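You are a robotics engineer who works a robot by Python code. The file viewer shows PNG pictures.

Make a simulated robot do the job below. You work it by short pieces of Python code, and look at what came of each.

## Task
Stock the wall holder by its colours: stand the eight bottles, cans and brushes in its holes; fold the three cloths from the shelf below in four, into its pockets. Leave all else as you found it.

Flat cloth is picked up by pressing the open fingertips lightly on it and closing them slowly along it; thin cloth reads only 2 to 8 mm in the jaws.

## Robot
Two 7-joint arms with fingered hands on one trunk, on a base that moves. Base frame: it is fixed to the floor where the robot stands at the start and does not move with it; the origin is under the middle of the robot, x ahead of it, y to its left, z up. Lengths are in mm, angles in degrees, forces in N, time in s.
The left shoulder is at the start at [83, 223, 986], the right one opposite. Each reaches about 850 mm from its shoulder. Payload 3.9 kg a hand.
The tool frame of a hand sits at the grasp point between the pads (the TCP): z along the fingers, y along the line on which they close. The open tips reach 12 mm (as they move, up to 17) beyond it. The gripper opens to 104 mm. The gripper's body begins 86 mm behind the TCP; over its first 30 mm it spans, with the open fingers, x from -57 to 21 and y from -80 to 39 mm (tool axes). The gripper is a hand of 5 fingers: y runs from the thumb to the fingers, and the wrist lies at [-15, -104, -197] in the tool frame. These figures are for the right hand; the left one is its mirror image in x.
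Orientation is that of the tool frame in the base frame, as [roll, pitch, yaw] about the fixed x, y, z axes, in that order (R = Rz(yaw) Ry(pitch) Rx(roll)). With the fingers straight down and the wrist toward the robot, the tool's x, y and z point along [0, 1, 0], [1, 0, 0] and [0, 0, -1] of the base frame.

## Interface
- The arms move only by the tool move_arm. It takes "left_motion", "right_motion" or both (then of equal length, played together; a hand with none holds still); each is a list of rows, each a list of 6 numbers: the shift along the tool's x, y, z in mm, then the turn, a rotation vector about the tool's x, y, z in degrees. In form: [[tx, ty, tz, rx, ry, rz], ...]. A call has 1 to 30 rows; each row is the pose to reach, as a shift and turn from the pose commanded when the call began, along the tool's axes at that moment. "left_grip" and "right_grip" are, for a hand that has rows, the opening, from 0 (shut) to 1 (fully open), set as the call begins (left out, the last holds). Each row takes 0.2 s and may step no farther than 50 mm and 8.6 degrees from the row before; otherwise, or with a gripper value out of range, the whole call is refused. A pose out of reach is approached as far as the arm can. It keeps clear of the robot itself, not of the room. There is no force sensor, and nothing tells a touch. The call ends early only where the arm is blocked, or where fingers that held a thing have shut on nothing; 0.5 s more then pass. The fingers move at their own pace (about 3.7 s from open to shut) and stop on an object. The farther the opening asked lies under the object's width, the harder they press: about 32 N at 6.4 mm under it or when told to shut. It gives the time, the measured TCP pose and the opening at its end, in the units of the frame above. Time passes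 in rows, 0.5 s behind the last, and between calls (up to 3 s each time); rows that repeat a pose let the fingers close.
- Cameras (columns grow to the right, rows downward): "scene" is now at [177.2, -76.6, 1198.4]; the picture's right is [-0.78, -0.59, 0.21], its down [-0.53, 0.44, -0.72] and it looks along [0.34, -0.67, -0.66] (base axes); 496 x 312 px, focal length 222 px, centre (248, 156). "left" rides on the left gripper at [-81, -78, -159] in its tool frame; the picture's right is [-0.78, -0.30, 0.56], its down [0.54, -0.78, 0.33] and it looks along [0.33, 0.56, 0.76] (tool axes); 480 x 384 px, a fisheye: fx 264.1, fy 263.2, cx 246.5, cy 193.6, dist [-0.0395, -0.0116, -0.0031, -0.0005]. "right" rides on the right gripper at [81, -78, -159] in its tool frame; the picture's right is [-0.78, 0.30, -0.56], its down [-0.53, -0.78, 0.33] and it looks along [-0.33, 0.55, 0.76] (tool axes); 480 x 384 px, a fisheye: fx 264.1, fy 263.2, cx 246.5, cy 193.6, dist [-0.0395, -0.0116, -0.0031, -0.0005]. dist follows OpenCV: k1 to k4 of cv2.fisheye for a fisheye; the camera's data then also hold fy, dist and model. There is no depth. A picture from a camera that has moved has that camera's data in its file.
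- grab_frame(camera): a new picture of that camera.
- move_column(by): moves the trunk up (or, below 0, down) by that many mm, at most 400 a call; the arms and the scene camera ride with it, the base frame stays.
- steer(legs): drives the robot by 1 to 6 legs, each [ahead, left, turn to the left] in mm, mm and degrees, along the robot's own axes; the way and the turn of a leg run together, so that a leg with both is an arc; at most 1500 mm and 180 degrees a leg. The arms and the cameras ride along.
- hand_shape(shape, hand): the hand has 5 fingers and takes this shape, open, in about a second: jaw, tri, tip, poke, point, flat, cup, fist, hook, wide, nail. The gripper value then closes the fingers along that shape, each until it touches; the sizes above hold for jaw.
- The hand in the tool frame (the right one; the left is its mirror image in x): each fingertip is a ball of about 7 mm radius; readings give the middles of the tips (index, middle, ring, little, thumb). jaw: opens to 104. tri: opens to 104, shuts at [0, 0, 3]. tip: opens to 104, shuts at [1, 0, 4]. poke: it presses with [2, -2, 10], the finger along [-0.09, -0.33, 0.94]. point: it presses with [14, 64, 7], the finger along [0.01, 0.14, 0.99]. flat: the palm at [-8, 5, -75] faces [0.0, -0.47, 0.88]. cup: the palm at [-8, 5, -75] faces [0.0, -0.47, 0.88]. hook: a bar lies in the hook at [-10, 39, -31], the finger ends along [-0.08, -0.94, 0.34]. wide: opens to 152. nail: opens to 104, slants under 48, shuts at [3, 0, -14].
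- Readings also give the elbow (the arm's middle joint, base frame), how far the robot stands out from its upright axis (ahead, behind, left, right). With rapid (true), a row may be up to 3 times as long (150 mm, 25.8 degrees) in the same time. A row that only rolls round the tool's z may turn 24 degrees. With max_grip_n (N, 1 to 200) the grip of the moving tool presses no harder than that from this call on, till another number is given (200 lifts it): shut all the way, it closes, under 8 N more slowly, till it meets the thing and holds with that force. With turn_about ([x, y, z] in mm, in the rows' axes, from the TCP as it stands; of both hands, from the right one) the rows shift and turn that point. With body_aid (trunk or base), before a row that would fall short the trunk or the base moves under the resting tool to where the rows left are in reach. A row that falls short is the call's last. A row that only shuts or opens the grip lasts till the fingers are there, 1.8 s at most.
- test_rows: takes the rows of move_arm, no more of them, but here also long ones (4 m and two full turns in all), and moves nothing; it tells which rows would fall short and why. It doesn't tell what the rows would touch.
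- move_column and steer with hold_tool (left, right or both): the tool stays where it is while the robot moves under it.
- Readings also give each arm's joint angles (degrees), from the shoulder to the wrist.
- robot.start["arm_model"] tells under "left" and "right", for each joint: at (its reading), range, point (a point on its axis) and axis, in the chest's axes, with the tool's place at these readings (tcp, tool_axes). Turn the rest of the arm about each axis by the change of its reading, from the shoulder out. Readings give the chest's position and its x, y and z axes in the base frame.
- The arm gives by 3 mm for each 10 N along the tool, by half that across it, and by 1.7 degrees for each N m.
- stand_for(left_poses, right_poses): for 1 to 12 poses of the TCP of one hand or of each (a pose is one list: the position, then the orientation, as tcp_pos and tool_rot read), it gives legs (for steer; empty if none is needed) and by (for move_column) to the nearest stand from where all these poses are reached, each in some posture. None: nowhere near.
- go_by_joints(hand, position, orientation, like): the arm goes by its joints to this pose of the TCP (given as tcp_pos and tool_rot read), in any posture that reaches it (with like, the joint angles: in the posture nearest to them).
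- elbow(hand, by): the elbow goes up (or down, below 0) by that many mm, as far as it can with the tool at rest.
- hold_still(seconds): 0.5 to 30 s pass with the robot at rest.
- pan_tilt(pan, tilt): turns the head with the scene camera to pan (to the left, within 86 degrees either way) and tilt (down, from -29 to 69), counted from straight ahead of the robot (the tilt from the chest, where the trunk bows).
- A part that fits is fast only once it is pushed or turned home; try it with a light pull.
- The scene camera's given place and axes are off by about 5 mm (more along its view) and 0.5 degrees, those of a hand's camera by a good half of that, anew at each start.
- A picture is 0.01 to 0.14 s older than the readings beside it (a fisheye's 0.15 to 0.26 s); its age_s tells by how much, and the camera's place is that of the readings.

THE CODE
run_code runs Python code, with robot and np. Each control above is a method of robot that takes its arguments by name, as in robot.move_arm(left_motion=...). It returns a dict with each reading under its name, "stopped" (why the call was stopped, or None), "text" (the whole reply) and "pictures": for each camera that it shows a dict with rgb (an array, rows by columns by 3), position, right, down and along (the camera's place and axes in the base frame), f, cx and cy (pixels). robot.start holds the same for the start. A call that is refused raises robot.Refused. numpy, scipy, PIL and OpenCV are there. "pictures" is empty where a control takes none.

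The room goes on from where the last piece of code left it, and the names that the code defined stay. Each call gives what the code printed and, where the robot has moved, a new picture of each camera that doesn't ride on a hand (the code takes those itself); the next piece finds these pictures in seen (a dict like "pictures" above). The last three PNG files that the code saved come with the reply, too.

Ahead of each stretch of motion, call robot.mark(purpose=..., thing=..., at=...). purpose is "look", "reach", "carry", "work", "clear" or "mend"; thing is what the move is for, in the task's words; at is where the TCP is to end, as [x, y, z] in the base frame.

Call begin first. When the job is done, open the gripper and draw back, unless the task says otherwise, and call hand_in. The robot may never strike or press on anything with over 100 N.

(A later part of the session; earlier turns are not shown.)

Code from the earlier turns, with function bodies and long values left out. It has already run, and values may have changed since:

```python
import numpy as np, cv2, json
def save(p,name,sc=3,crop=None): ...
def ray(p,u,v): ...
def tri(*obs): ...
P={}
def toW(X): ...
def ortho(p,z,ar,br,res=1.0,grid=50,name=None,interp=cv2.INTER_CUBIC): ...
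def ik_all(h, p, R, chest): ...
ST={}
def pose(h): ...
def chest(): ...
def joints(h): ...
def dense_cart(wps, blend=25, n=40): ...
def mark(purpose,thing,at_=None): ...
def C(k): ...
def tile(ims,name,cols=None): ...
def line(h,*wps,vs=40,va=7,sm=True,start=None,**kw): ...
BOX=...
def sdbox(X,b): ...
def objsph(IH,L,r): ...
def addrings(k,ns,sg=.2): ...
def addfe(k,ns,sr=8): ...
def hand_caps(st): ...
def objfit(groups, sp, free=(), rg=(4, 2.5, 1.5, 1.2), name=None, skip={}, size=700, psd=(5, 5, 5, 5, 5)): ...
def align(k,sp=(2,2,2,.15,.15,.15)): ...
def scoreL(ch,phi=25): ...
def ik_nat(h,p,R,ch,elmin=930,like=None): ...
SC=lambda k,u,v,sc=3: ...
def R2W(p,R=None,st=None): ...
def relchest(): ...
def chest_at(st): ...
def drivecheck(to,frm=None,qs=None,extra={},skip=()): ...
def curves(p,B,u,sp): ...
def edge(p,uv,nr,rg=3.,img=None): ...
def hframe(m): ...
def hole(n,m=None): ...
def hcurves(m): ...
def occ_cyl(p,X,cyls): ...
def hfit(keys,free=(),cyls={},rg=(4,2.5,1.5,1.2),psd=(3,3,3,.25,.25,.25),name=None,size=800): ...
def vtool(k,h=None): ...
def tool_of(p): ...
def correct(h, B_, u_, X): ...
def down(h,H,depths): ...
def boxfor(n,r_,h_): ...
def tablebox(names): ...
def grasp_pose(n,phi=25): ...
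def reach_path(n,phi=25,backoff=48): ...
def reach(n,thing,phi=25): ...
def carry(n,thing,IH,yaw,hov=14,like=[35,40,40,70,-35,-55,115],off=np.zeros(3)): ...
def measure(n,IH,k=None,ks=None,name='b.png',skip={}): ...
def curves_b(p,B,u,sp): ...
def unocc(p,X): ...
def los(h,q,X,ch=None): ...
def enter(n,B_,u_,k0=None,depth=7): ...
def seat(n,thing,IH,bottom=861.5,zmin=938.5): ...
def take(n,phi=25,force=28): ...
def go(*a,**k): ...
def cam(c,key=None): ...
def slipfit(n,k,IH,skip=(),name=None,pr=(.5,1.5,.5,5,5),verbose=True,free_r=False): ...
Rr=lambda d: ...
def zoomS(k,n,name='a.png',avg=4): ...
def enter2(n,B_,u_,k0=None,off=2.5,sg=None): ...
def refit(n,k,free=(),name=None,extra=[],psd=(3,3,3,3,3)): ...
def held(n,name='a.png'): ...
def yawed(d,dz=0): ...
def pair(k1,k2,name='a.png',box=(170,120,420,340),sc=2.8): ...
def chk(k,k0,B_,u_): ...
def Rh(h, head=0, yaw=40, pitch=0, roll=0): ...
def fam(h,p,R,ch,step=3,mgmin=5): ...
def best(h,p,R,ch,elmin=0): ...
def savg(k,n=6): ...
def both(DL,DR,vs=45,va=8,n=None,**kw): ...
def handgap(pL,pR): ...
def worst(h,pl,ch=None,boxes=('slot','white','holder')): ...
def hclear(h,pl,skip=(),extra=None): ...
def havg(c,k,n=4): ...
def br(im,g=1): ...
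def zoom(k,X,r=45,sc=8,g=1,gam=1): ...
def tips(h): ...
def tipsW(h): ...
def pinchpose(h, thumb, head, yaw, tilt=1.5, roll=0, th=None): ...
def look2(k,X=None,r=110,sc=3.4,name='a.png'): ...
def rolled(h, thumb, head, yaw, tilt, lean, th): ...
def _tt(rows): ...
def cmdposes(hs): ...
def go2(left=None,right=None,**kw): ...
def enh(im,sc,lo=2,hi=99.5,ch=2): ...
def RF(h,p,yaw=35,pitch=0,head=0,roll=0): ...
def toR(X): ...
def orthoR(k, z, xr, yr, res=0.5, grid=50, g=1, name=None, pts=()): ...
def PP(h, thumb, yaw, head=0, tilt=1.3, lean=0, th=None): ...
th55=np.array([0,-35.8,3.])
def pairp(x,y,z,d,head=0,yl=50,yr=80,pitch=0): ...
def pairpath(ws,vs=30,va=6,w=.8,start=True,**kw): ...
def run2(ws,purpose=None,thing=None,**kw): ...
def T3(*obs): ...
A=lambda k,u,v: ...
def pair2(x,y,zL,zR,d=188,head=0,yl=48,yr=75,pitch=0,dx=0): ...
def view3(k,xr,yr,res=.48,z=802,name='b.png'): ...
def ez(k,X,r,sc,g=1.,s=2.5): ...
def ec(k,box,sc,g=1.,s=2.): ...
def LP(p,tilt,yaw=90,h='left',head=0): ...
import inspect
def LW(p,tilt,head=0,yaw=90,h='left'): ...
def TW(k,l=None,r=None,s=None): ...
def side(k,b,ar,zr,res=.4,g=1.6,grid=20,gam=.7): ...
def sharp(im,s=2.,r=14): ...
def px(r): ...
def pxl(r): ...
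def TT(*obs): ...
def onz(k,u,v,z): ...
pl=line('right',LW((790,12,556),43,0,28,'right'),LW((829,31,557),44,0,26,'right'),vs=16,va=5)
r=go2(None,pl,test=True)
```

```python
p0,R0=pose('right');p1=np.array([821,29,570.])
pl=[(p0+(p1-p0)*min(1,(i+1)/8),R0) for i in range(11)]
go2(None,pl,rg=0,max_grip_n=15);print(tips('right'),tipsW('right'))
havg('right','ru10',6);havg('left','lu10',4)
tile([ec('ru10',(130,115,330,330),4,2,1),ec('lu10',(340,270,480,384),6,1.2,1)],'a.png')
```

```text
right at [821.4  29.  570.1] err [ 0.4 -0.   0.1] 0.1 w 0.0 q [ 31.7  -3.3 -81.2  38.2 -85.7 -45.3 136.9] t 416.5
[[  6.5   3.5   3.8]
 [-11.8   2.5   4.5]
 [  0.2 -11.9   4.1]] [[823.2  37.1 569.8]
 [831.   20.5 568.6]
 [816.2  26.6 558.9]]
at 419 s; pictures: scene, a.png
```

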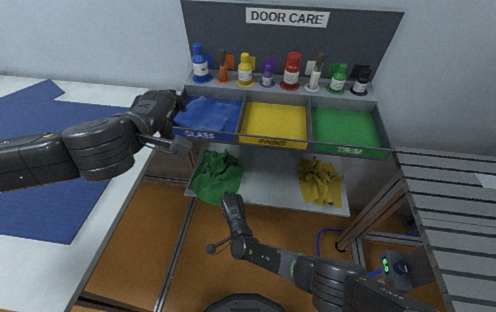

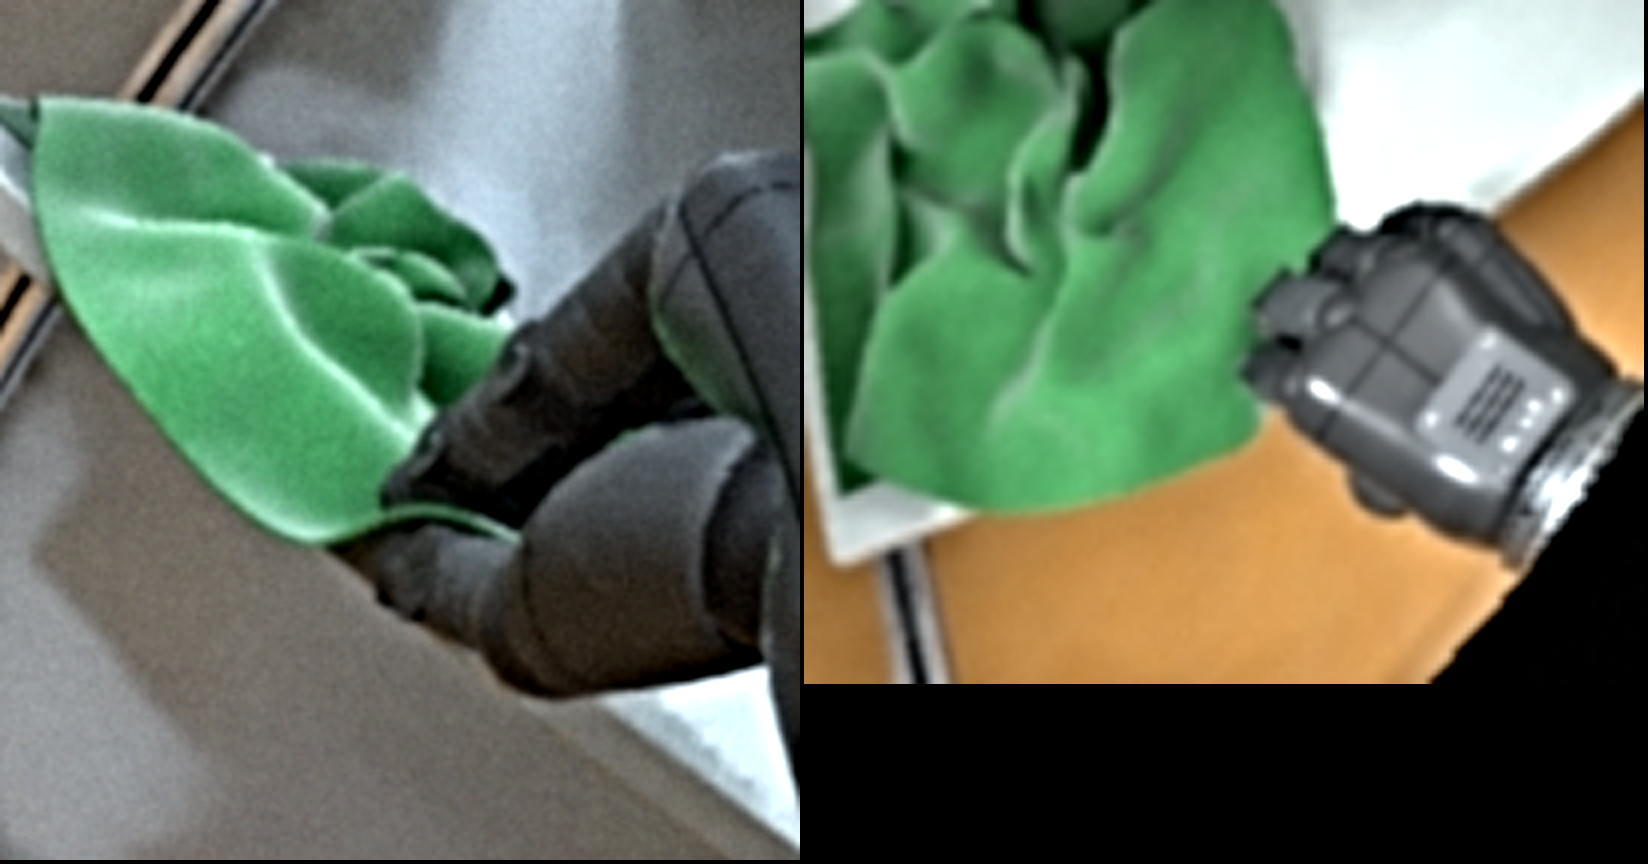

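```python
pl=line('right',LW((824,15,600),42,0,28,'right'),LW((845,-40,635),38,0,33,'right'),LW((865,-115,640),35,0,38,'right'),vs=20,va=5)
r=go2(None,pl,test=True)
if r['text'].startswith('every'):
    mark('work','green cloth',pl[-1][0]);go2(None,pl);print(tips('right'))
    look2('u11');savg('u11')
    tile([sharp(br(ortho(C(k),565,(750,1100),(-200,220),.55),g)) for k,g in(('u11',2),('lu11',1.2))],'b.png',2)
```

```text
every row is in reach
right fingertips at the last pose, as now bent (base frame): [[776.0, -398.0, 639.0], [780.0, -412.0, 637.0], [782.0, -429.0, 640.0], [781.0, -446.0, 651.0], [768.0, -406.0, 631.0]]
right at [ 864.7 -114.2  640. ] err [-0.3  0.8 -0. ] 0.2 w 0.0 q [ 35.4  30.5 -72.1  77.  -64.  -18.1 113.9] t 422.4
[[  4.2   3.7   3.8]
 [ -9.9   0.8   5.6]
 [ -1.6 -10.7   3.9]]
left [789.4 101.1 985.7] w 55.9 [[-6.1, 35.9, 4.2], [10.9, 35.0, 3.2], [0.2, -35.9, 3.2]] tipz [1000.  1000.4  965.1]
right [ 864.9 -114.   639.6] w 0.0 [[4.2, 3.7, 3.8], [-9.9, 0.8, 5.6], [-1.6, -10.7, 3.9]] tipz [638.5 635.4 630.2]
at 423 s; pictures: scene, a.png, b.png
```

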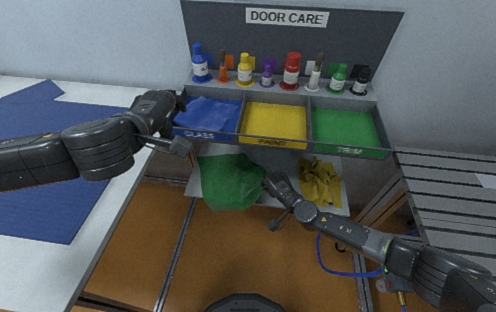

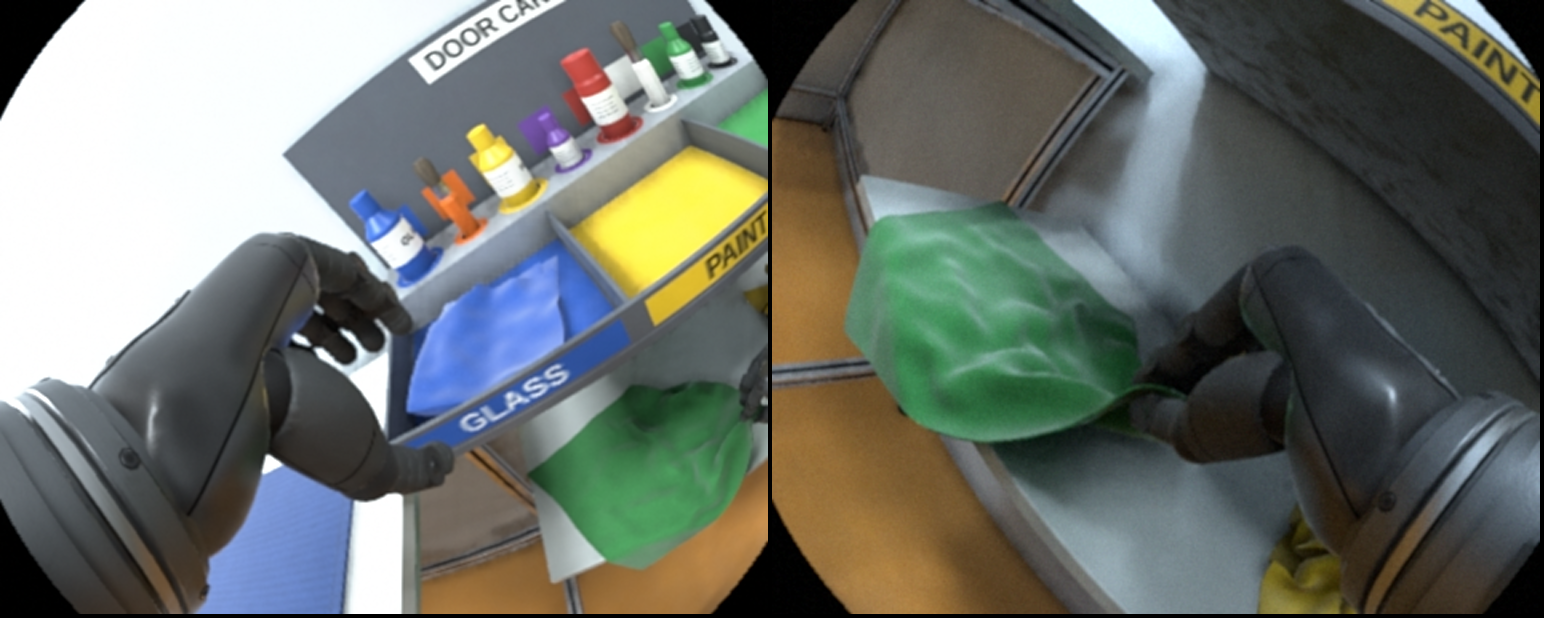

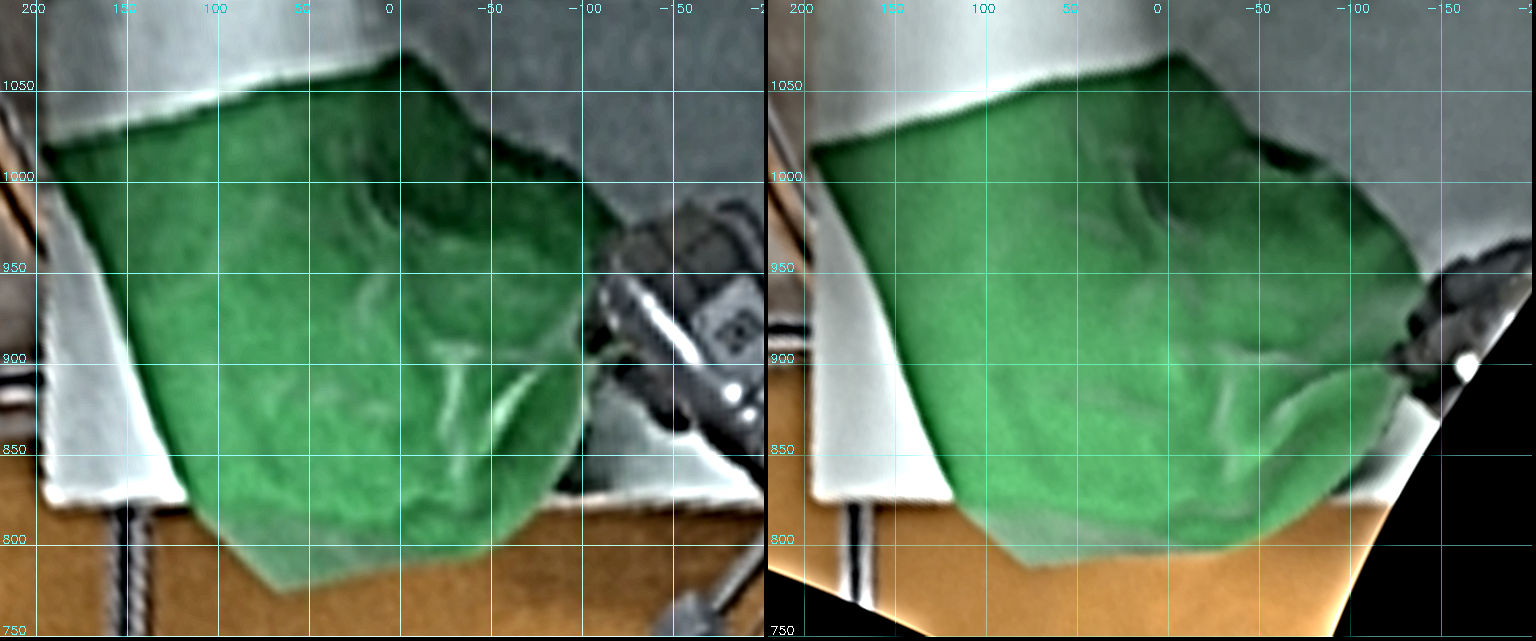

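```python
print(TT(('ru11',*px((845,330))),('lu11',*pxl((640,569)))))
H=rolled('left',(843,92,592),0,15,25,0,th55);print(H[0])
pl=line('left',LW((772,95,880),28,0,5),LW((785,88,690),25,0,12),H,vs=42,va=7)
print(len(pl),hclear('left',pl,skip=()),worst('left',pl[::2]),handgap(pl,[pose('right')]*len(pl)).min());r=go2(pl,None,test=True)
E=rolled('left',(899,40,567),0,15,25,0,th55);print(best('left',*E,chest()),worst('left',[E]))
```

```text
(array([817.8,  90.4, 470.7]), [0.4, 0.4])
[873.1  83.9 609.8]
13 [89 65 42 36 35 40 50 67 63 61 41 28 22] [158 101  55  22   4 -18 -10] 120
every row is in reach
left fingertips at the last pose, as now bent (base frame): [[873.0, -244.0, 621.0], [883.0, -230.0, 621.0], [891.0, -216.0, 625.0], [897.0, -201.0, 636.0], [824.0, -202.0, 592.0]]
(np.float64(37.30330492459399), array([ 50.8,  14.3, -89.6,  44.3,  69.7, -72. , -12.6]), array([547.7, 199.9, 906.1])) [42]
at 423 s; pictures: scene
```

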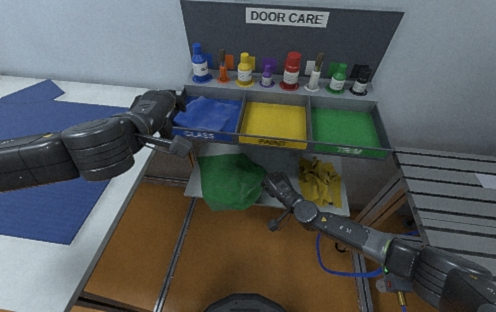

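```python
H=rolled('left',(843,88,594),0,5,22,0,th55)
pl=line('left',LW((778,65,880),26,0,0),LW((795,50,700),22,0,0),H,vs=42,va=7)
print(len(pl),hclear('left',pl,skip=()),worst('left',pl),handgap(pl,[pose('right')]*len(pl)).min(),toW(ST['left_elbow']));r=go2(pl,None,test=True)
if r['text'].startswith('every') and worst('left',pl).min()>-6:
    mark('reach','green cloth',H[0]);go2(pl,None);print(toW(ST['left_elbow']),tipsW('left'))
    look2('u12');savg('u12');save(br(P['u12']['rgb'],1.5),'b.png',3)
```

```text
13 [89 65 39 30 27 31 37 55 77 71 44 30 24] [158 118 102  65  54  26   2 -14 -18 -18 -14  -9  -7] 79 [ 479.3  393.7 1095. ]
every row is in reach
left fingertips at the last pose, as now bent (base frame): [[880.0, -239.0, 620.0], [887.0, -223.0, 620.0], [892.0, -208.0, 623.0], [897.0, -193.0, 635.0], [822.0, -205.0, 594.0]]
at 423 s; pictures: scene
```

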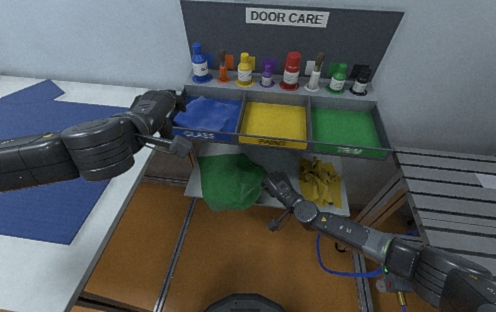

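```python
def elb(h,pl,q3=(-100,-62),ch=None):
    ch=ch or chest();o=[]
    for p,R in pl:
        r=ik_all(h,p,R,ch)
        if r is None: o.append(-999);continue
        Q,el,mg=r;k=(Q[:,2]>q3[0])&(Q[:,2]<q3[1])&(Q[:,1]<90)
        if not k.any(): o.append(-998);continue
        w=p+R@np.array([15 if h=='left' else -15,-104,-197]);c=1e9
        for t,rad in((0,58),(.3,48),(.6,44),(1,50)):
            X=el[k]*(1-t)+w*t;c=min(c,min(sdbox(X,BOX[b]).min() for b in('slot','white','holder'))-rad)
        o.append(c)
    return np.round(o).astype(int)
print(elb('left',pl),elb('left',pl,(-100,-50)),elb('left',pl,(-100,-75)))
print(toW(ST['right_elbow']),joints('right'),joints('left'))
for p,R in pl[6::3]:
    Q,el,mg=ik_all('left',p,R,chest());k=(Q[:,2]<-20)&(Q[:,2]>-110)&(Q[:,1]<90)&(Q[:,5]<0)
    print(p.round());print(np.c_[Q[k],el[k],mg[k]][::max(1,k.sum()//6)].round())
```

```text
[189 147 130  90  78  66  37  28  21  12  11   9   8] [160 120 104  67  56  28  20  -1  -6   4   2   2   2] [217 203 157 140 124  87  73  54  38  26  25  20  18]
[ 556.5 -464.7  882. ] [ 35.4  30.5 -72.1  77.  -64.  -18.1 113.9] [ 83.4  57.2 -83.3 135.4  19.1 -72.9  79.6]
[790.  55. 754.]
[[  23.   32.  -50.  114.   52. -113.   26.  404.  284.  862.    2.]
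 [  27.   35.  -56.  114.   56. -109.   29.  419.  299.  878.    6.]
 [  33.   38.  -62.  114.   60. -104.   32.  434.  312.  895.   11.]
 [  38.   40.  -70.  114.   63. -100.   35.  450.  322.  913.   15.]
 [  44.   41.  -77.  114.   66.  -95.   37.  467.  330.  933.   20.]
 [  51.   42.  -85.  114.   69.  -90.   39.  483.  336.  952.   25.]
 [  57.   42.  -93.  114.   72.  -85.   41.  500.  338.  973.   30.]
 [  64.   42. -101.  114.   75.  -80.   42.  516.  338.  994.   30.]
 [  70.   40. -108.  114.   78.  -75.   43.  533.  335. 1014.   30.]]
[837.  69. 653.]
[[  11.   10.  -23.   89.   17. -113.  -13.  374.  166.  809.    2.]
 [  15.   17.  -33.   89.   28. -109.   -4.  388.  205.  821.    6.]
 [  21.   24.  -44.   89.   39. -105.    4.  407.  240.  839.   10.]
 [  27.   29.  -56.   89.   48.  -98.   10.  430.  268.  862.   17.]
 [  36.   33.  -69.   89.   57.  -92.   15.  457.  289.  888.   23.]
 [  45.   35.  -83.   89.   65.  -84.   20.  486.  302.  917.   31.]
 [  55.   35.  -97.   89.   73.  -76.   23.  516.  305.  948.   39.]]
[875.  85. 610.]
[[  18.    8.  -21.   71.   14. -104.  -21.  413.  160.  817.   11.]
 [  21.   14.  -31.   71.   25. -101.  -14.  422.  192.  827.   14.]
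 [  25.   20.  -43.   71.   36.  -98.   -8.  436.  221.  841.   17.]
 [  31.   24.  -55.   71.   46.  -93.   -3.  454.  245.  859.   22.]
 [  37.   27.  -67.   71.   55.  -87.    2.  474.  263.  881.   28.]
 [  45.   29.  -81.   71.   65.  -81.    6.  497.  275.  905.   34.]
 [  52.   29.  -94.   71.   74.  -74.    8.  522.  279.  929.   41.]
 [  60.   28. -108.   71.   83.  -67.   10.  546.  277.  954.   39.]]
at 423 s; pictures: none, as the robot has not moved
```

```python
mark('reach','green cloth',H[0]);go2(pl[:8],None);print(toW(ST['left_elbow']),joints('left'))
if joints('left')[2]<-62:
    go2(line('left',pl[9],H,vs=35),None);print(toW(ST['left_elbow']),tipsW('left'))
look2('u12');savg('u12');save(br(P['u12']['rgb'],1.5),'b.png',3)
```

```text
left at [796.   54.  716.1] err [-0.   1.2  0.1] 0.2 w 55.9 q [ 58.3  39.8 -98.4 107.7 -12.7 -62.8  97.4] t 424.7
[508.9 326.8 971. ] [ 58.3  39.8 -98.4 107.7 -12.7 -62.8  97.4]
left at [875.1  85.8 609.9] err [ 0.2  0.6 -0.3] 0.2 w 55.9 q [ 53.3  29.9 -96.3  71.8 -24.3 -34.4 106.9] t 426.6
[524.2 279.1 934. ] [[909.3  76.5 619.4]
 [909.6  93.6 620.1]
 [843.2  88.9 593.5]]
left [874.8  85.7 610.2] w 55.9 [[-6.1, 35.9, 4.2], [10.9, 35.0, 3.2], [0.2, -35.9, 3.2]] tipz [619.8 620.4 593.8]
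right [ 864.8 -114.3  640.1] w 0.0 [[4.2, 3.7, 3.8], [-9.9, 0.8, 5.6], [-1.6, -10.7, 3.9]] tipz [639.1 636.  630.8]
at 427 s; pictures: scene, a.png, b.png
```

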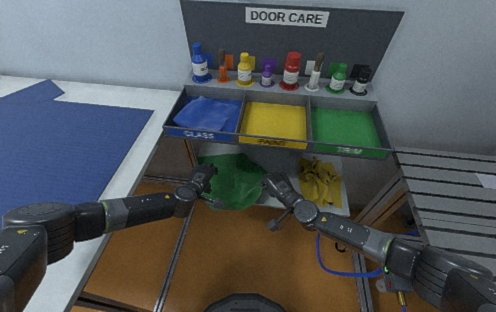

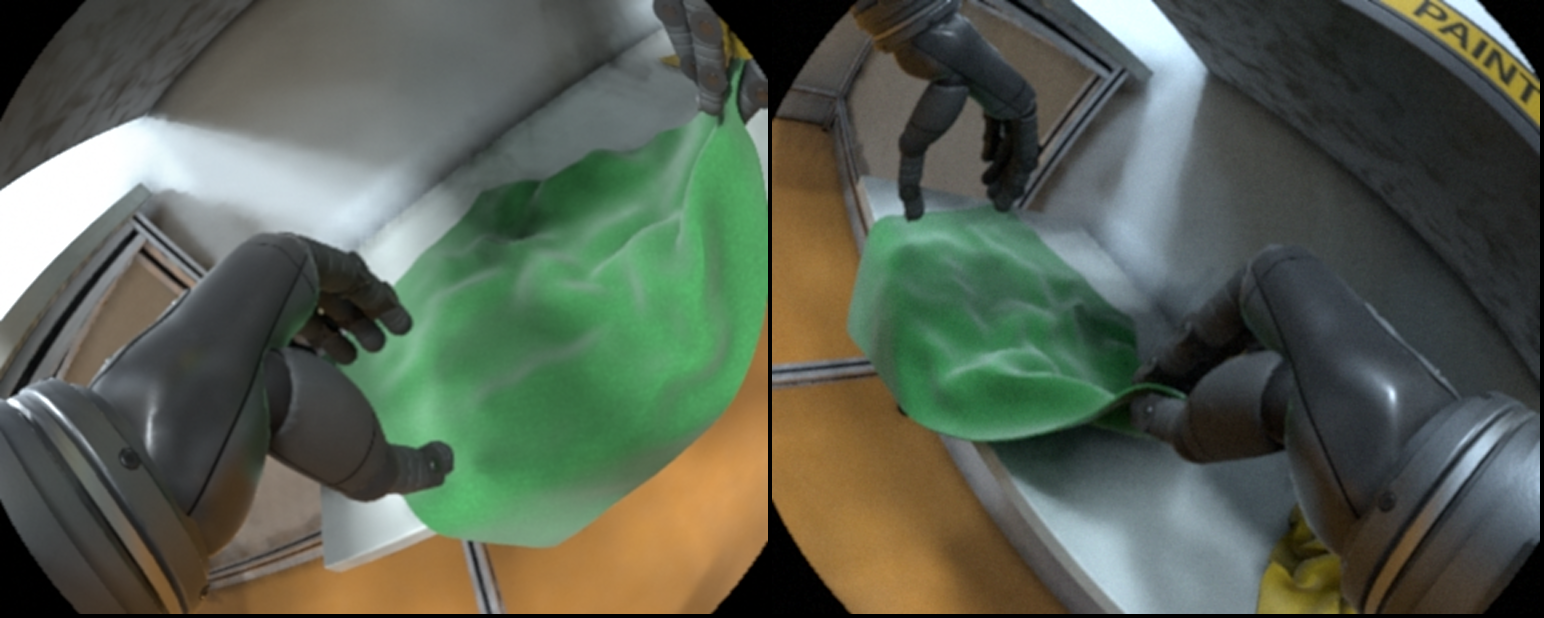

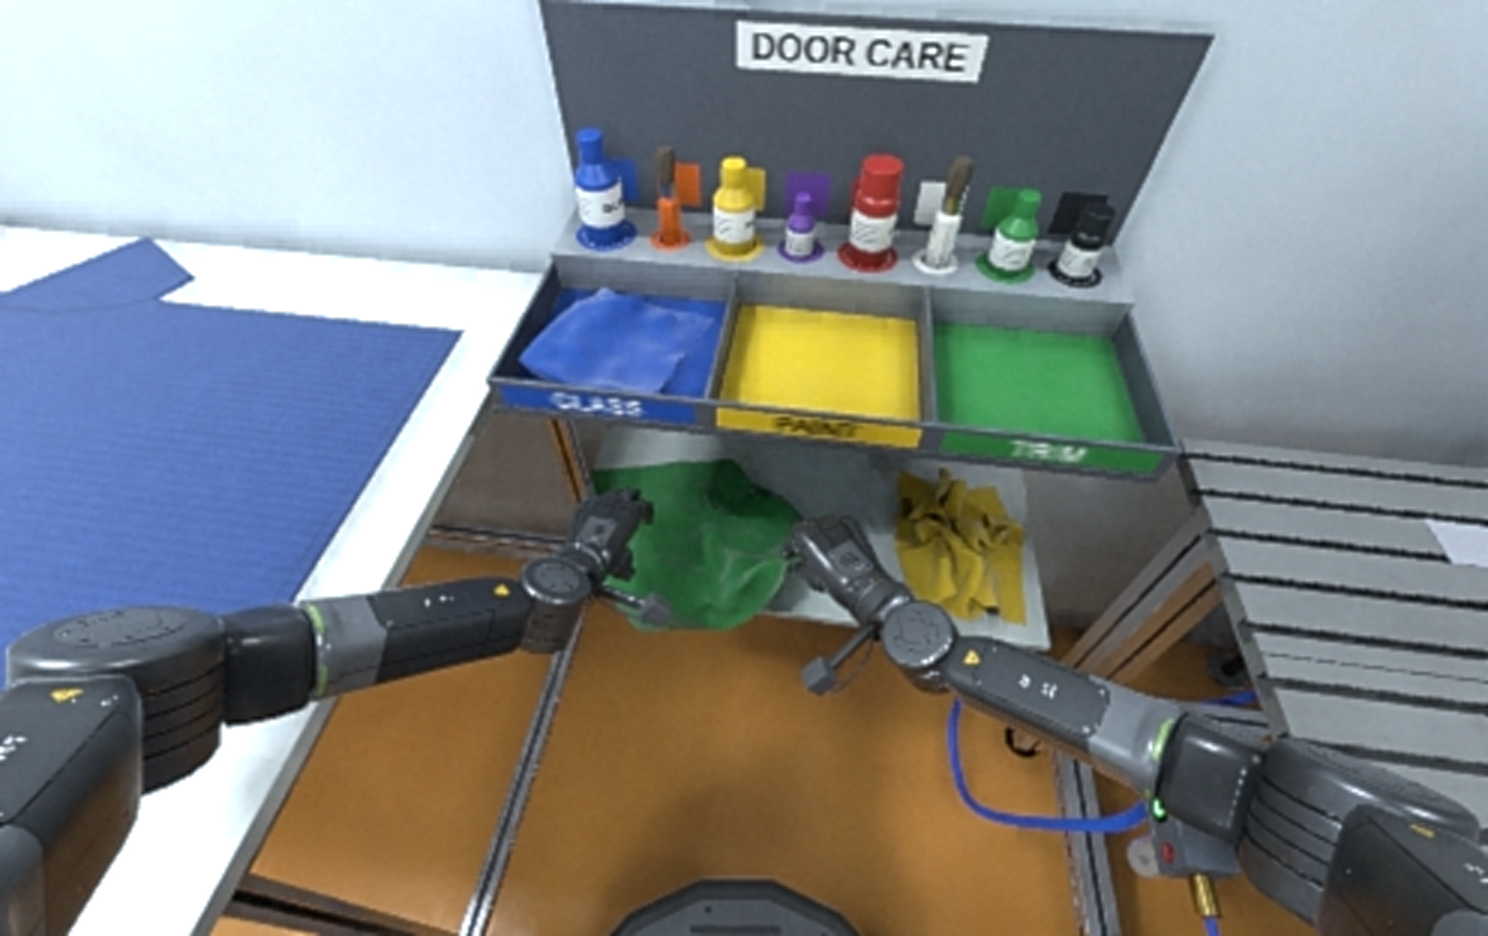

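```python
T0=rolled('left',(843,88,566.3),0,5,22,0,th55);T1=rolled('left',(903,38,566.3),0,5,22,0,th55)
a=line('left',T0,vs=10);b_,c_=both(dense_cart([T0,T1]),dense_cart([pose('right'),LW((868,-176,632),35,0,38,'right')]),vs=11)
pL=a+b_;pR=[pose('right')]*len(a)+c_
r=go2(pL,pR,test=True);print(len(pL),handgap(pL,pR).min())
if r['text'].startswith('every'):
    mark('work','green cloth',T1[0]);go2(pL,pR);print(tipsW('left'),tips('left'))
    look2('u13');savg('u13')
    tile([sharp(br(ortho(C(k),565,(750,1130),(-260,220),.6),g)) for k,g in(('u13',2),('lu13',1.2))],'b.png',2)
```

```text
every row is in reach
left fingertips at the last pose, as now bent (base frame): [[919.0, -306.0, 592.0], [926.0, -291.0, 592.0], [932.0, -276.0, 595.0], [936.0, -260.0, 607.0], [862.0, -273.0, 566.0]]
right fingertips at the last pose, as now bent (base frame): [[759.0, -457.0, 631.0], [762.0, -471.0, 629.0], [764.0, -488.0, 631.0], [763.0, -505.0, 642.0], [750.0, -465.0, 623.0]]
16 101
left at [935.6  36.7 585.4] err [0.6 1.5 2.9] 0.4 w 55.9 q [ 53.4  12.2 -94.3  45.  -25.9 -24.9 109.3] t 430.3
right at [ 867.5 -176.5  632.2] err [-0.5 -0.5  0.2] 0.1 w 0.0 q [ 32.1  36.5 -68.1  76.4 -87.2 -14.3 137. ] t 430.3
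[[969.8  27.4 594.8]
 [970.1  44.5 595.4]
 [903.5  40.4 569.4]] [[ -6.1  35.9   4.2]
 [ 10.9  35.    3.2]
 [  0.7 -35.9   2.9]]
left [935.2  36.5 585.8] w 55.9 [[-6.1, 35.9, 4.2], [10.9, 35.0, 3.2], [0.7, -35.9, 2.9]] tipz [595.1 595.8 569.8]
right [ 867.7 -176.6  631.7] w 0.0 [[4.2, 3.7, 3.8], [-9.9, 0.8, 5.6], [-1.6, -10.7, 3.9]] tipz [630.7 627.6 622.3]
at 430 s; pictures: scene, a.png, b.png
```

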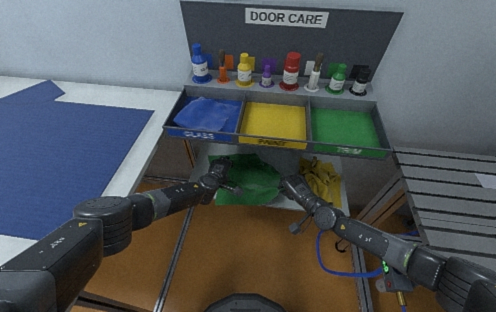

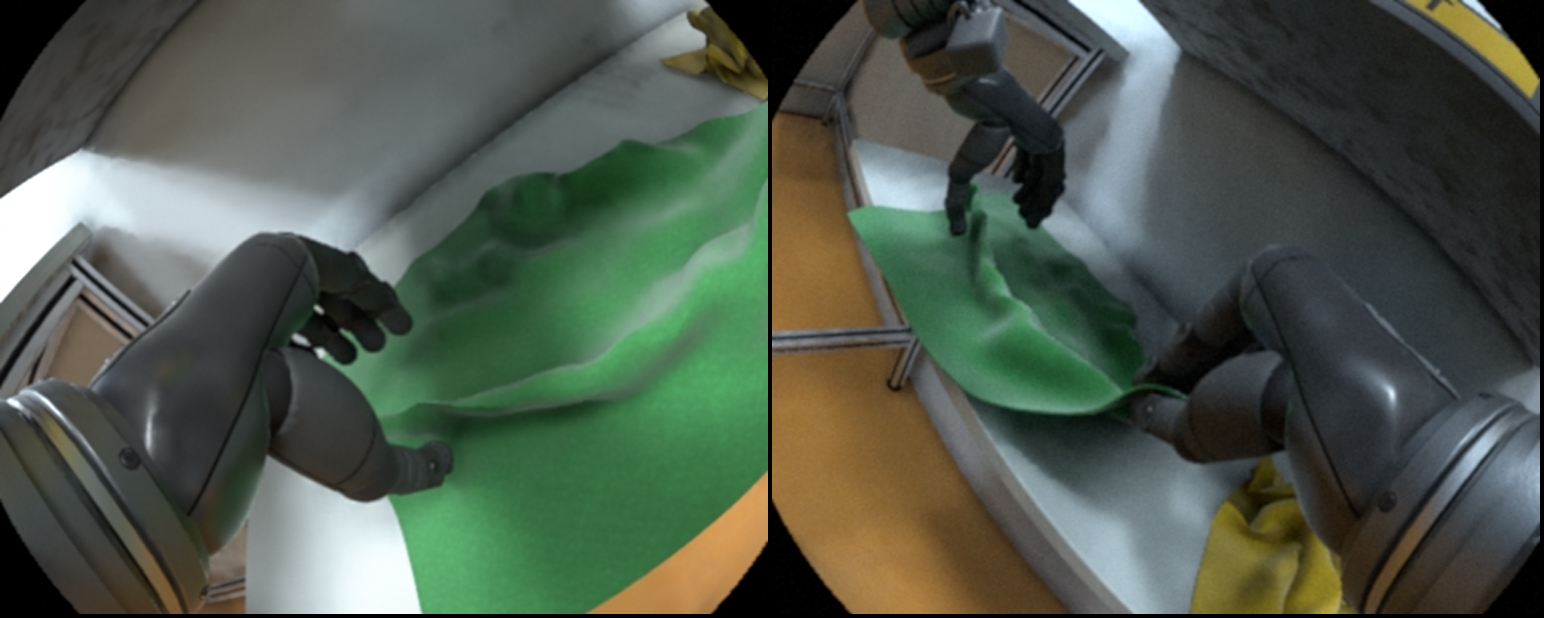

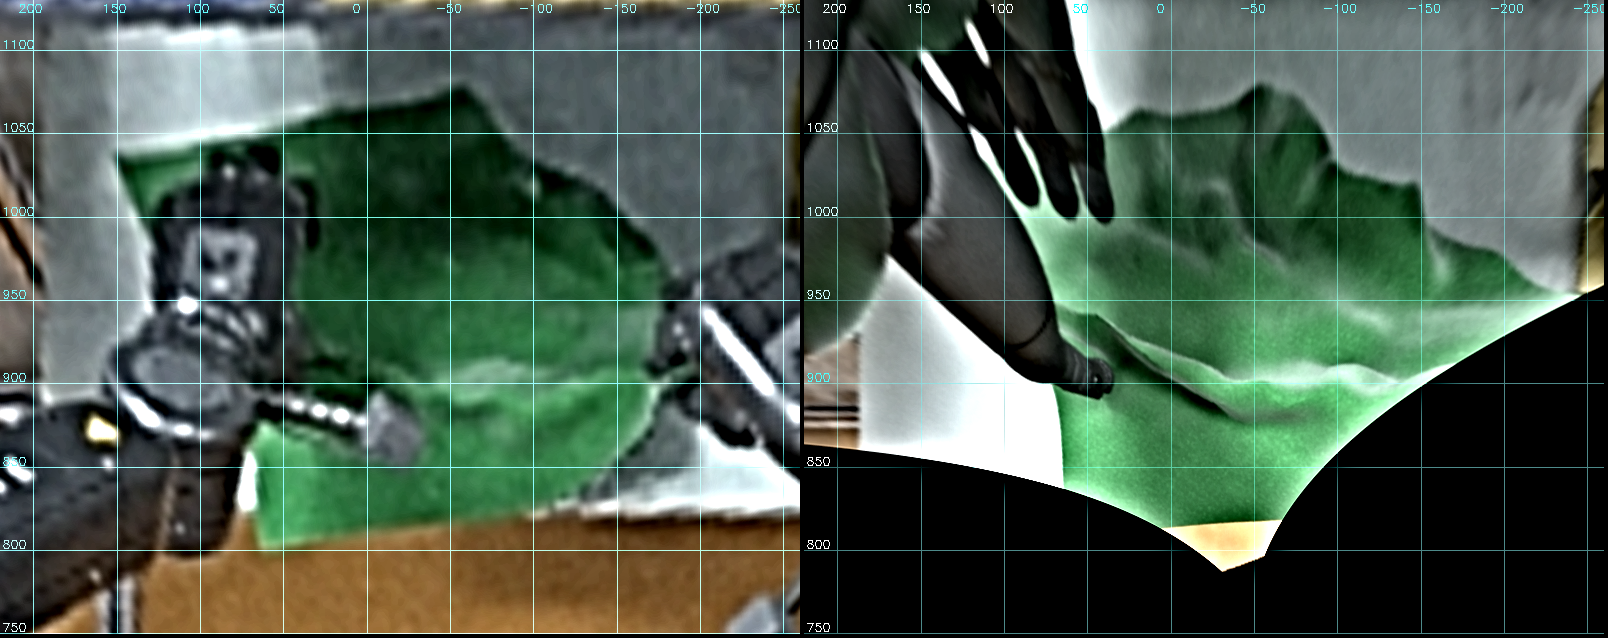

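```python
T2=rolled('left',(897,42,596),0,5,24,0,th55)
pl=line('left',T2,LW((805,45,618),36,0,10),LW((772,50,572),42,0,14),vs=30,va=6)
print(len(pl),elb('left',pl,(-105,-80)),handgap(pl,[pose('right')]*len(pl)).min());r=go2(pl,None,test=True)
if r['text'].startswith('every'):
    mark('reach','green cloth',(820,40,568));go2(pl,None);print(toW(ST['left_elbow']),tipsW('left'))
    look2('u14');savg('u14');save(br(P['u14']['rgb'],1.5),'b.png',6,(150,130,350,260))
```

```text
9 [ 61  47  30  15   2 -11 -18 -19 -18] 112
every row is in reach
left fingertips at the last pose, as now bent (base frame): [[763.0, -238.0, 592.0], [773.0, -224.0, 592.0], [780.0, -209.0, 595.0], [783.0, -192.0, 606.0], [723.0, -203.0, 546.0]]
STOPPED stopped in row 8 (left hand): the arm was blocked; the commanded pose is now the measured one
time_s: 432.2
left_tcp_pos: [779.8, -237.2, 615.8]
left_tool_rot: [144.3, 0.0, 60.1]
left_grip_width: 55.4
left_shape: jaw
left_fingertips: [[-6.1, 35.9, 4.2], [10.9, 35.0, 3.2], [27.5, 35.1, -0.1], [43.0, 37.4, -10.7], [-0.1, -35.6, 2.7]]
left_joint angles: [42.9, 32.4, -95.6, 80.3, -55.2, -45.9, 123.3]
left_elbow: [549.0, 105.0, 903.0]
right_tcp_pos: [755.1, -462.8, 632.0]
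right_tool_rot: [145.1, 0.1, 108.1]
right_grip_width: 0.0
right_shape: jaw
right_fingertips: [[4.2, 3.7, 3.8], [-9.9, 0.8, 5.6], [-26.9, -0.7, 0.5], [-43.4, 1.3, -12.8], [-1.6, -10.7, 3.9]]
right_joint angles: [32.1, 36.6, -68.0, 76.6, -86.8, -14.2, 136.5]
right_elbow: [336.0, -652.0, 890.0]
left joints allow a turn about the tool's z of: [110.0, -170.0]
trunk travel left (down, up): [-247.0, 144.0]
robot x, y, heading: [261.7, -218.5, -12.3]
stands out: [560.0, 400.0, 450.0, 480.0]
chest position: [254.5, -221.1, 1131.5]
chest axes: [[0.9732, -0.2165, -0.077], [0.2172, 0.9761, 0.0007], [0.075, -0.0174, 0.997]]
head pan, tilt: [0.1, 46.0]
stopped in row 8 (left hand): the arm was blocked; the commanded pose is now the measured one
left at [813.9  43.8 615.8] err [41.9 -6.2 43.8] 7.5 w 55.4 q [ 42.9  32.4 -95.6  80.3 -55.2 -45.9 123.3] t 432.2
[480.  286.4 903. ] [[844.   32.4 633.3]
 [845.6  49.3 633.6]
 [787.   48.4 592.8]]
left [813.4  44.1 616.2] w 55.4 [[-6.1, 35.9, 4.2], [10.9, 35.0, 3.2], [-0.1, -35.6, 2.7]] tipz [633.7 634.  593.2]
right [ 867.9 -176.6  631.6] w 0.0 [[4.2, 3.7, 3.8], [-9.9, 0.8, 5.6], [-1.6, -10.7, 3.9]] tipz [630.6 627.5 622.2]
at 432 s; pictures: scene, a.png, b.png
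```

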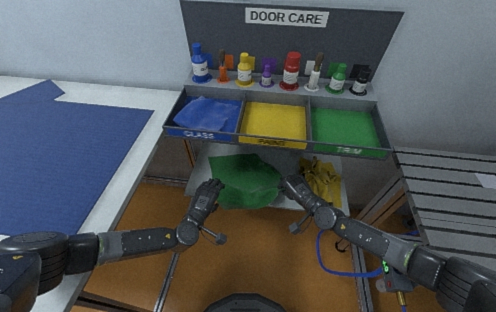

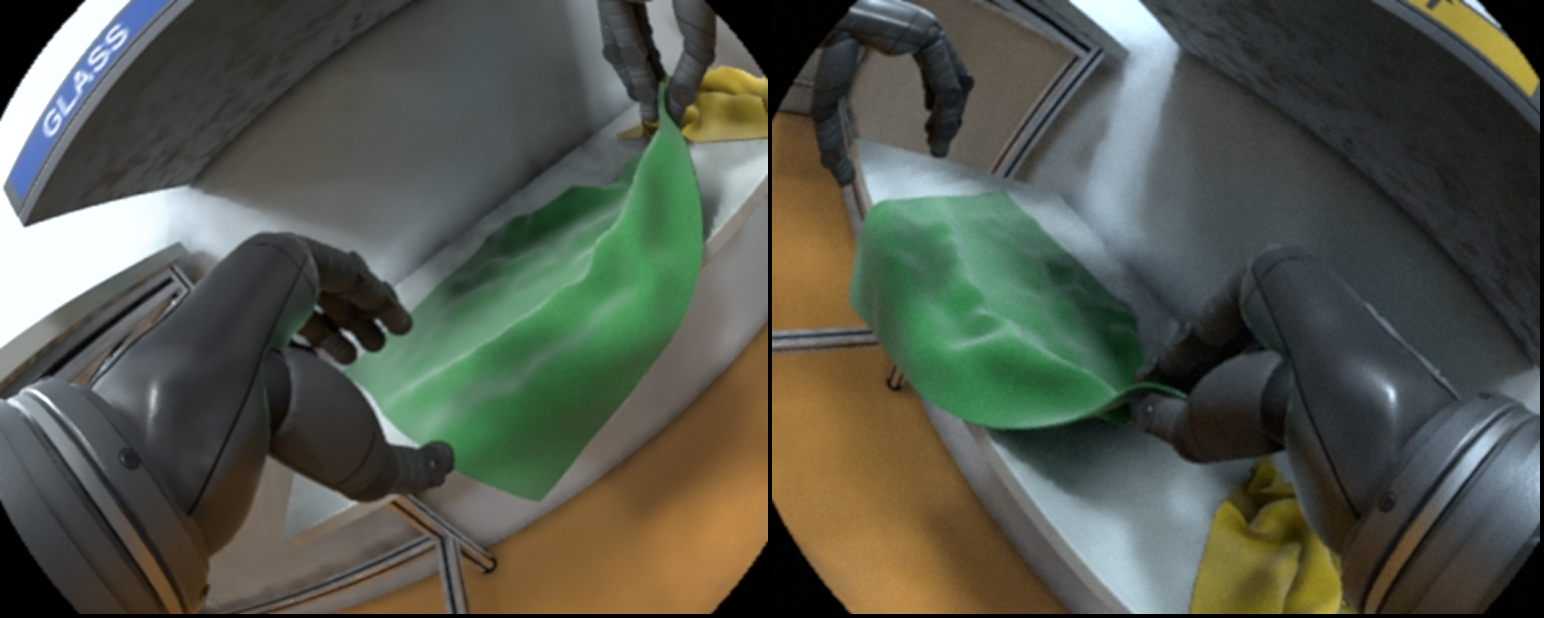

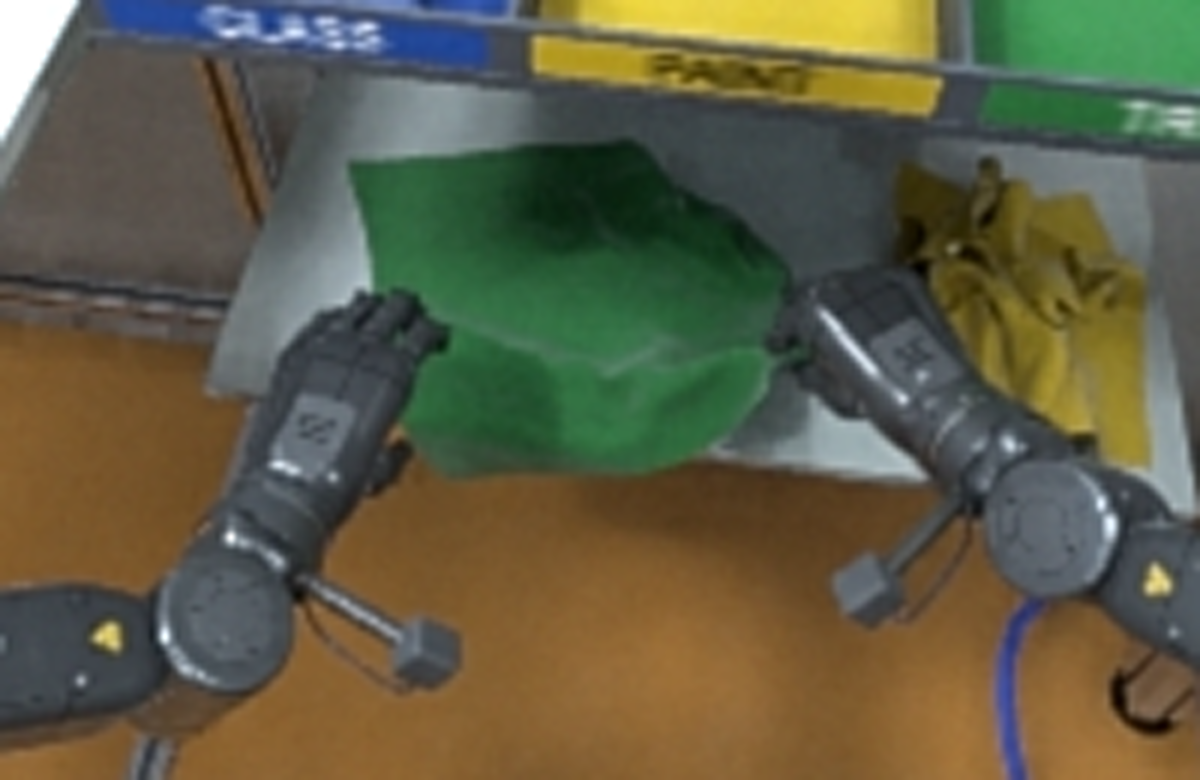

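```python
print('FL',TT(('ru14',*px((850,298))),('lu14',*pxl((542,500))),('u14',150+445/6,130+477/6)))
print('FL',TT(('ru14',*px((850,298))),('lu14',*pxl((542,500)))))
def armclear(h):
    p,R=pose(h);w=p+R@np.array([15 if h=='left' else -15,-104,-197]);e=toW(ST[h+'_elbow'])
    return [round(float(min(sdbox(e*(1-t)+w*t,BOX[b]) for b in('slot','white','holder'))-rad)) for t,rad in((0,58),(.15,52),(.3,48),(.45,46),(.6,44),(1,50))]
print(armclear('left'),armclear('right'))
tile([sharp(br(ortho(C(k),565,(750,1130),(-260,220),.6),g)) for k,g in(('u14',2),)]+[br(ortho(C('u14'),800,(380,1130),(200,700),1.2),1.3),br(ortho(C('u3'),800,(380,1130),(200,700),1.2),1.3)],'b.png',3)
save(br(P['u14']['rgb'],1.5),'a.png',3)
```

```text
FL (array([820.4,  36.6, 488.6]), [2.5, 2.6, 0.1])
FL (array([820.4,  36.6, 488.7]), [2.6, 2.6])
[45, 23, 6, 13, 41, 112] [34, 28, 37, 57, 86, 120]
at 432 s; pictures: b.png, a.png
```

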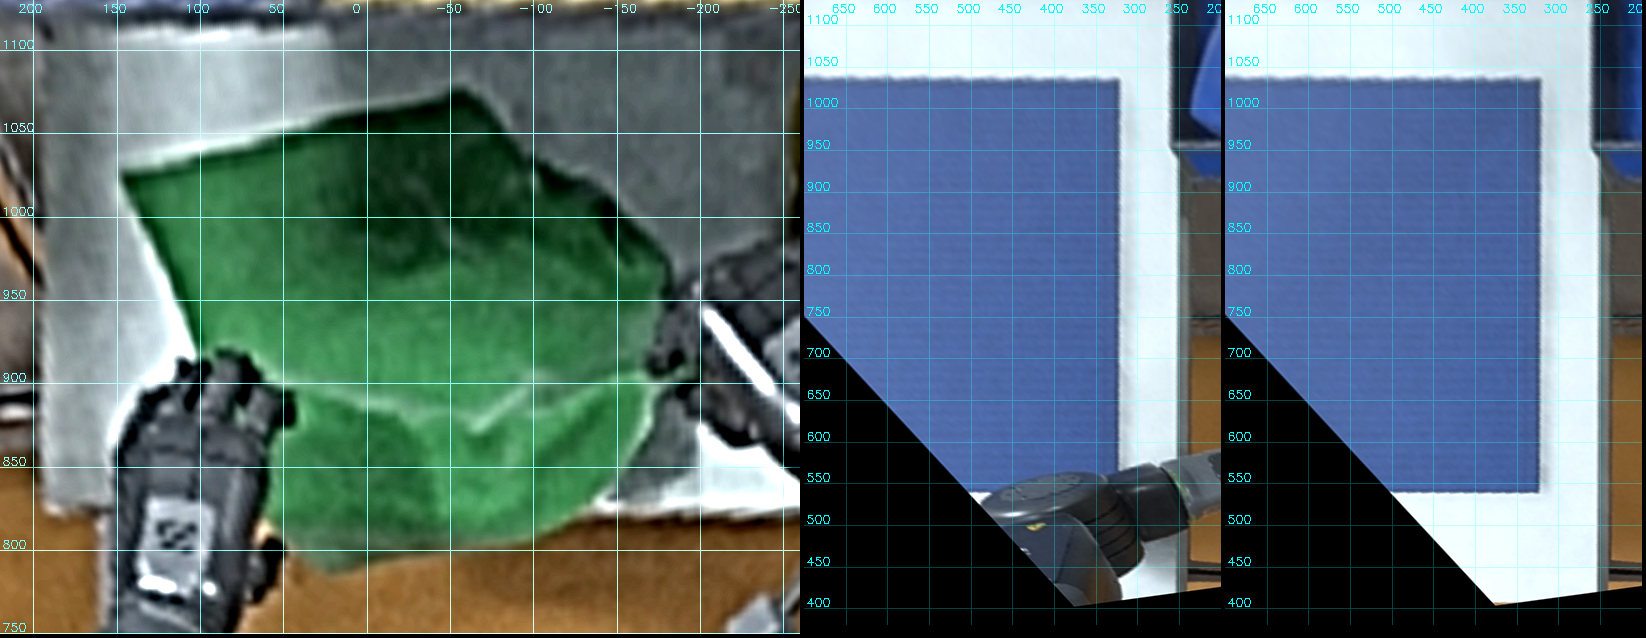

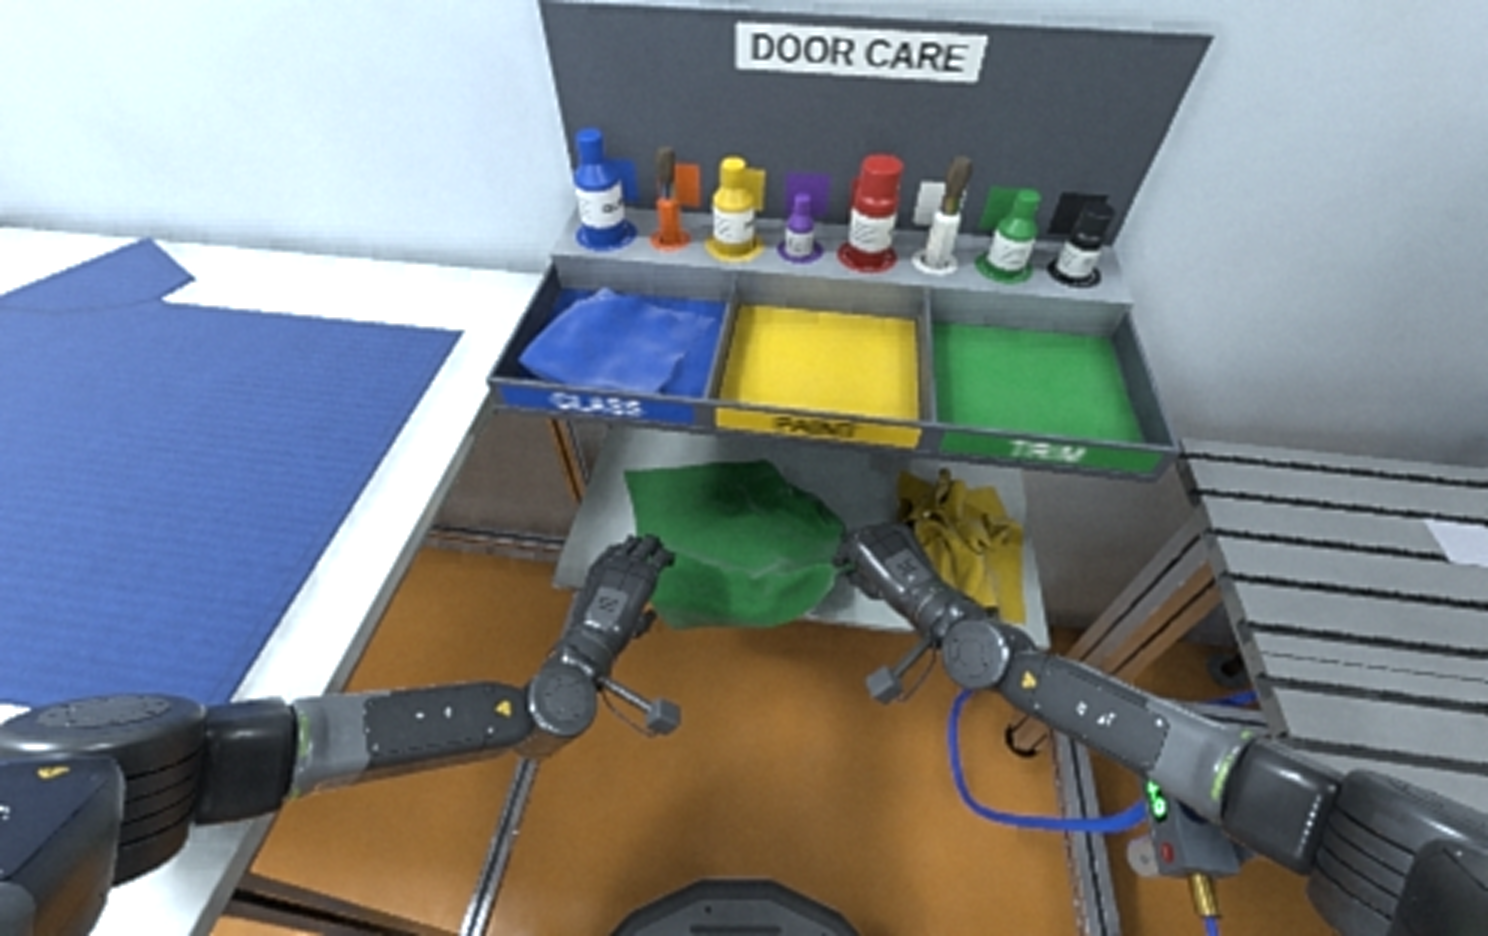

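```python
def FP(f,tilt,fy=59.,fz=3.5,yaw=0,h='left'):
    # pose from the place of the point between index and middle fingertips
    _,R=LW((0,0,0),tilt,0,yaw,h);return np.array(f,float)-R@np.array([2.5 if h=='left' else -2.5,fy,fz]),R
F0=FP((843,17,596),26,yaw=-3);F1=FP((843,17,566),27,yaw=-3);F2=FP((898,14,566),28,yaw=-3)
pl=line('left',LW((808,22,612),28,0,0),F0,vs=20,va=5)
print(elb('left',pl,(-105,-80)),elb('left',[F1,F2],(-105,-70)),[best('left',*x,chest())[0] for x in (F1,F2)],handgap(pl+[F1,F2],[pose('right')]*(len(pl)+2)))
print([(x[0]+x[1]@np.array([0,-60,2.])).round() for x in pl+[F1,F2]])
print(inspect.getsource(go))
```

```text
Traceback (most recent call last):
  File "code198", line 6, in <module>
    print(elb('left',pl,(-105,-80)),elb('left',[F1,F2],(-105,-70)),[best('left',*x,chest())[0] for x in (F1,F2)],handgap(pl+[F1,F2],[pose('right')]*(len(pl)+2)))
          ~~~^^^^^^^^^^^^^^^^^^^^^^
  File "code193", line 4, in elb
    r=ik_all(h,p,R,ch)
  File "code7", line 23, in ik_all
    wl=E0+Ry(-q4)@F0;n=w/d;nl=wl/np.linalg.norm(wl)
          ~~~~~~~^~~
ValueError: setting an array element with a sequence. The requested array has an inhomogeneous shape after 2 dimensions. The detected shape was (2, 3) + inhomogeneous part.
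at 432 s; pictures: none, as the robot has not moved
```

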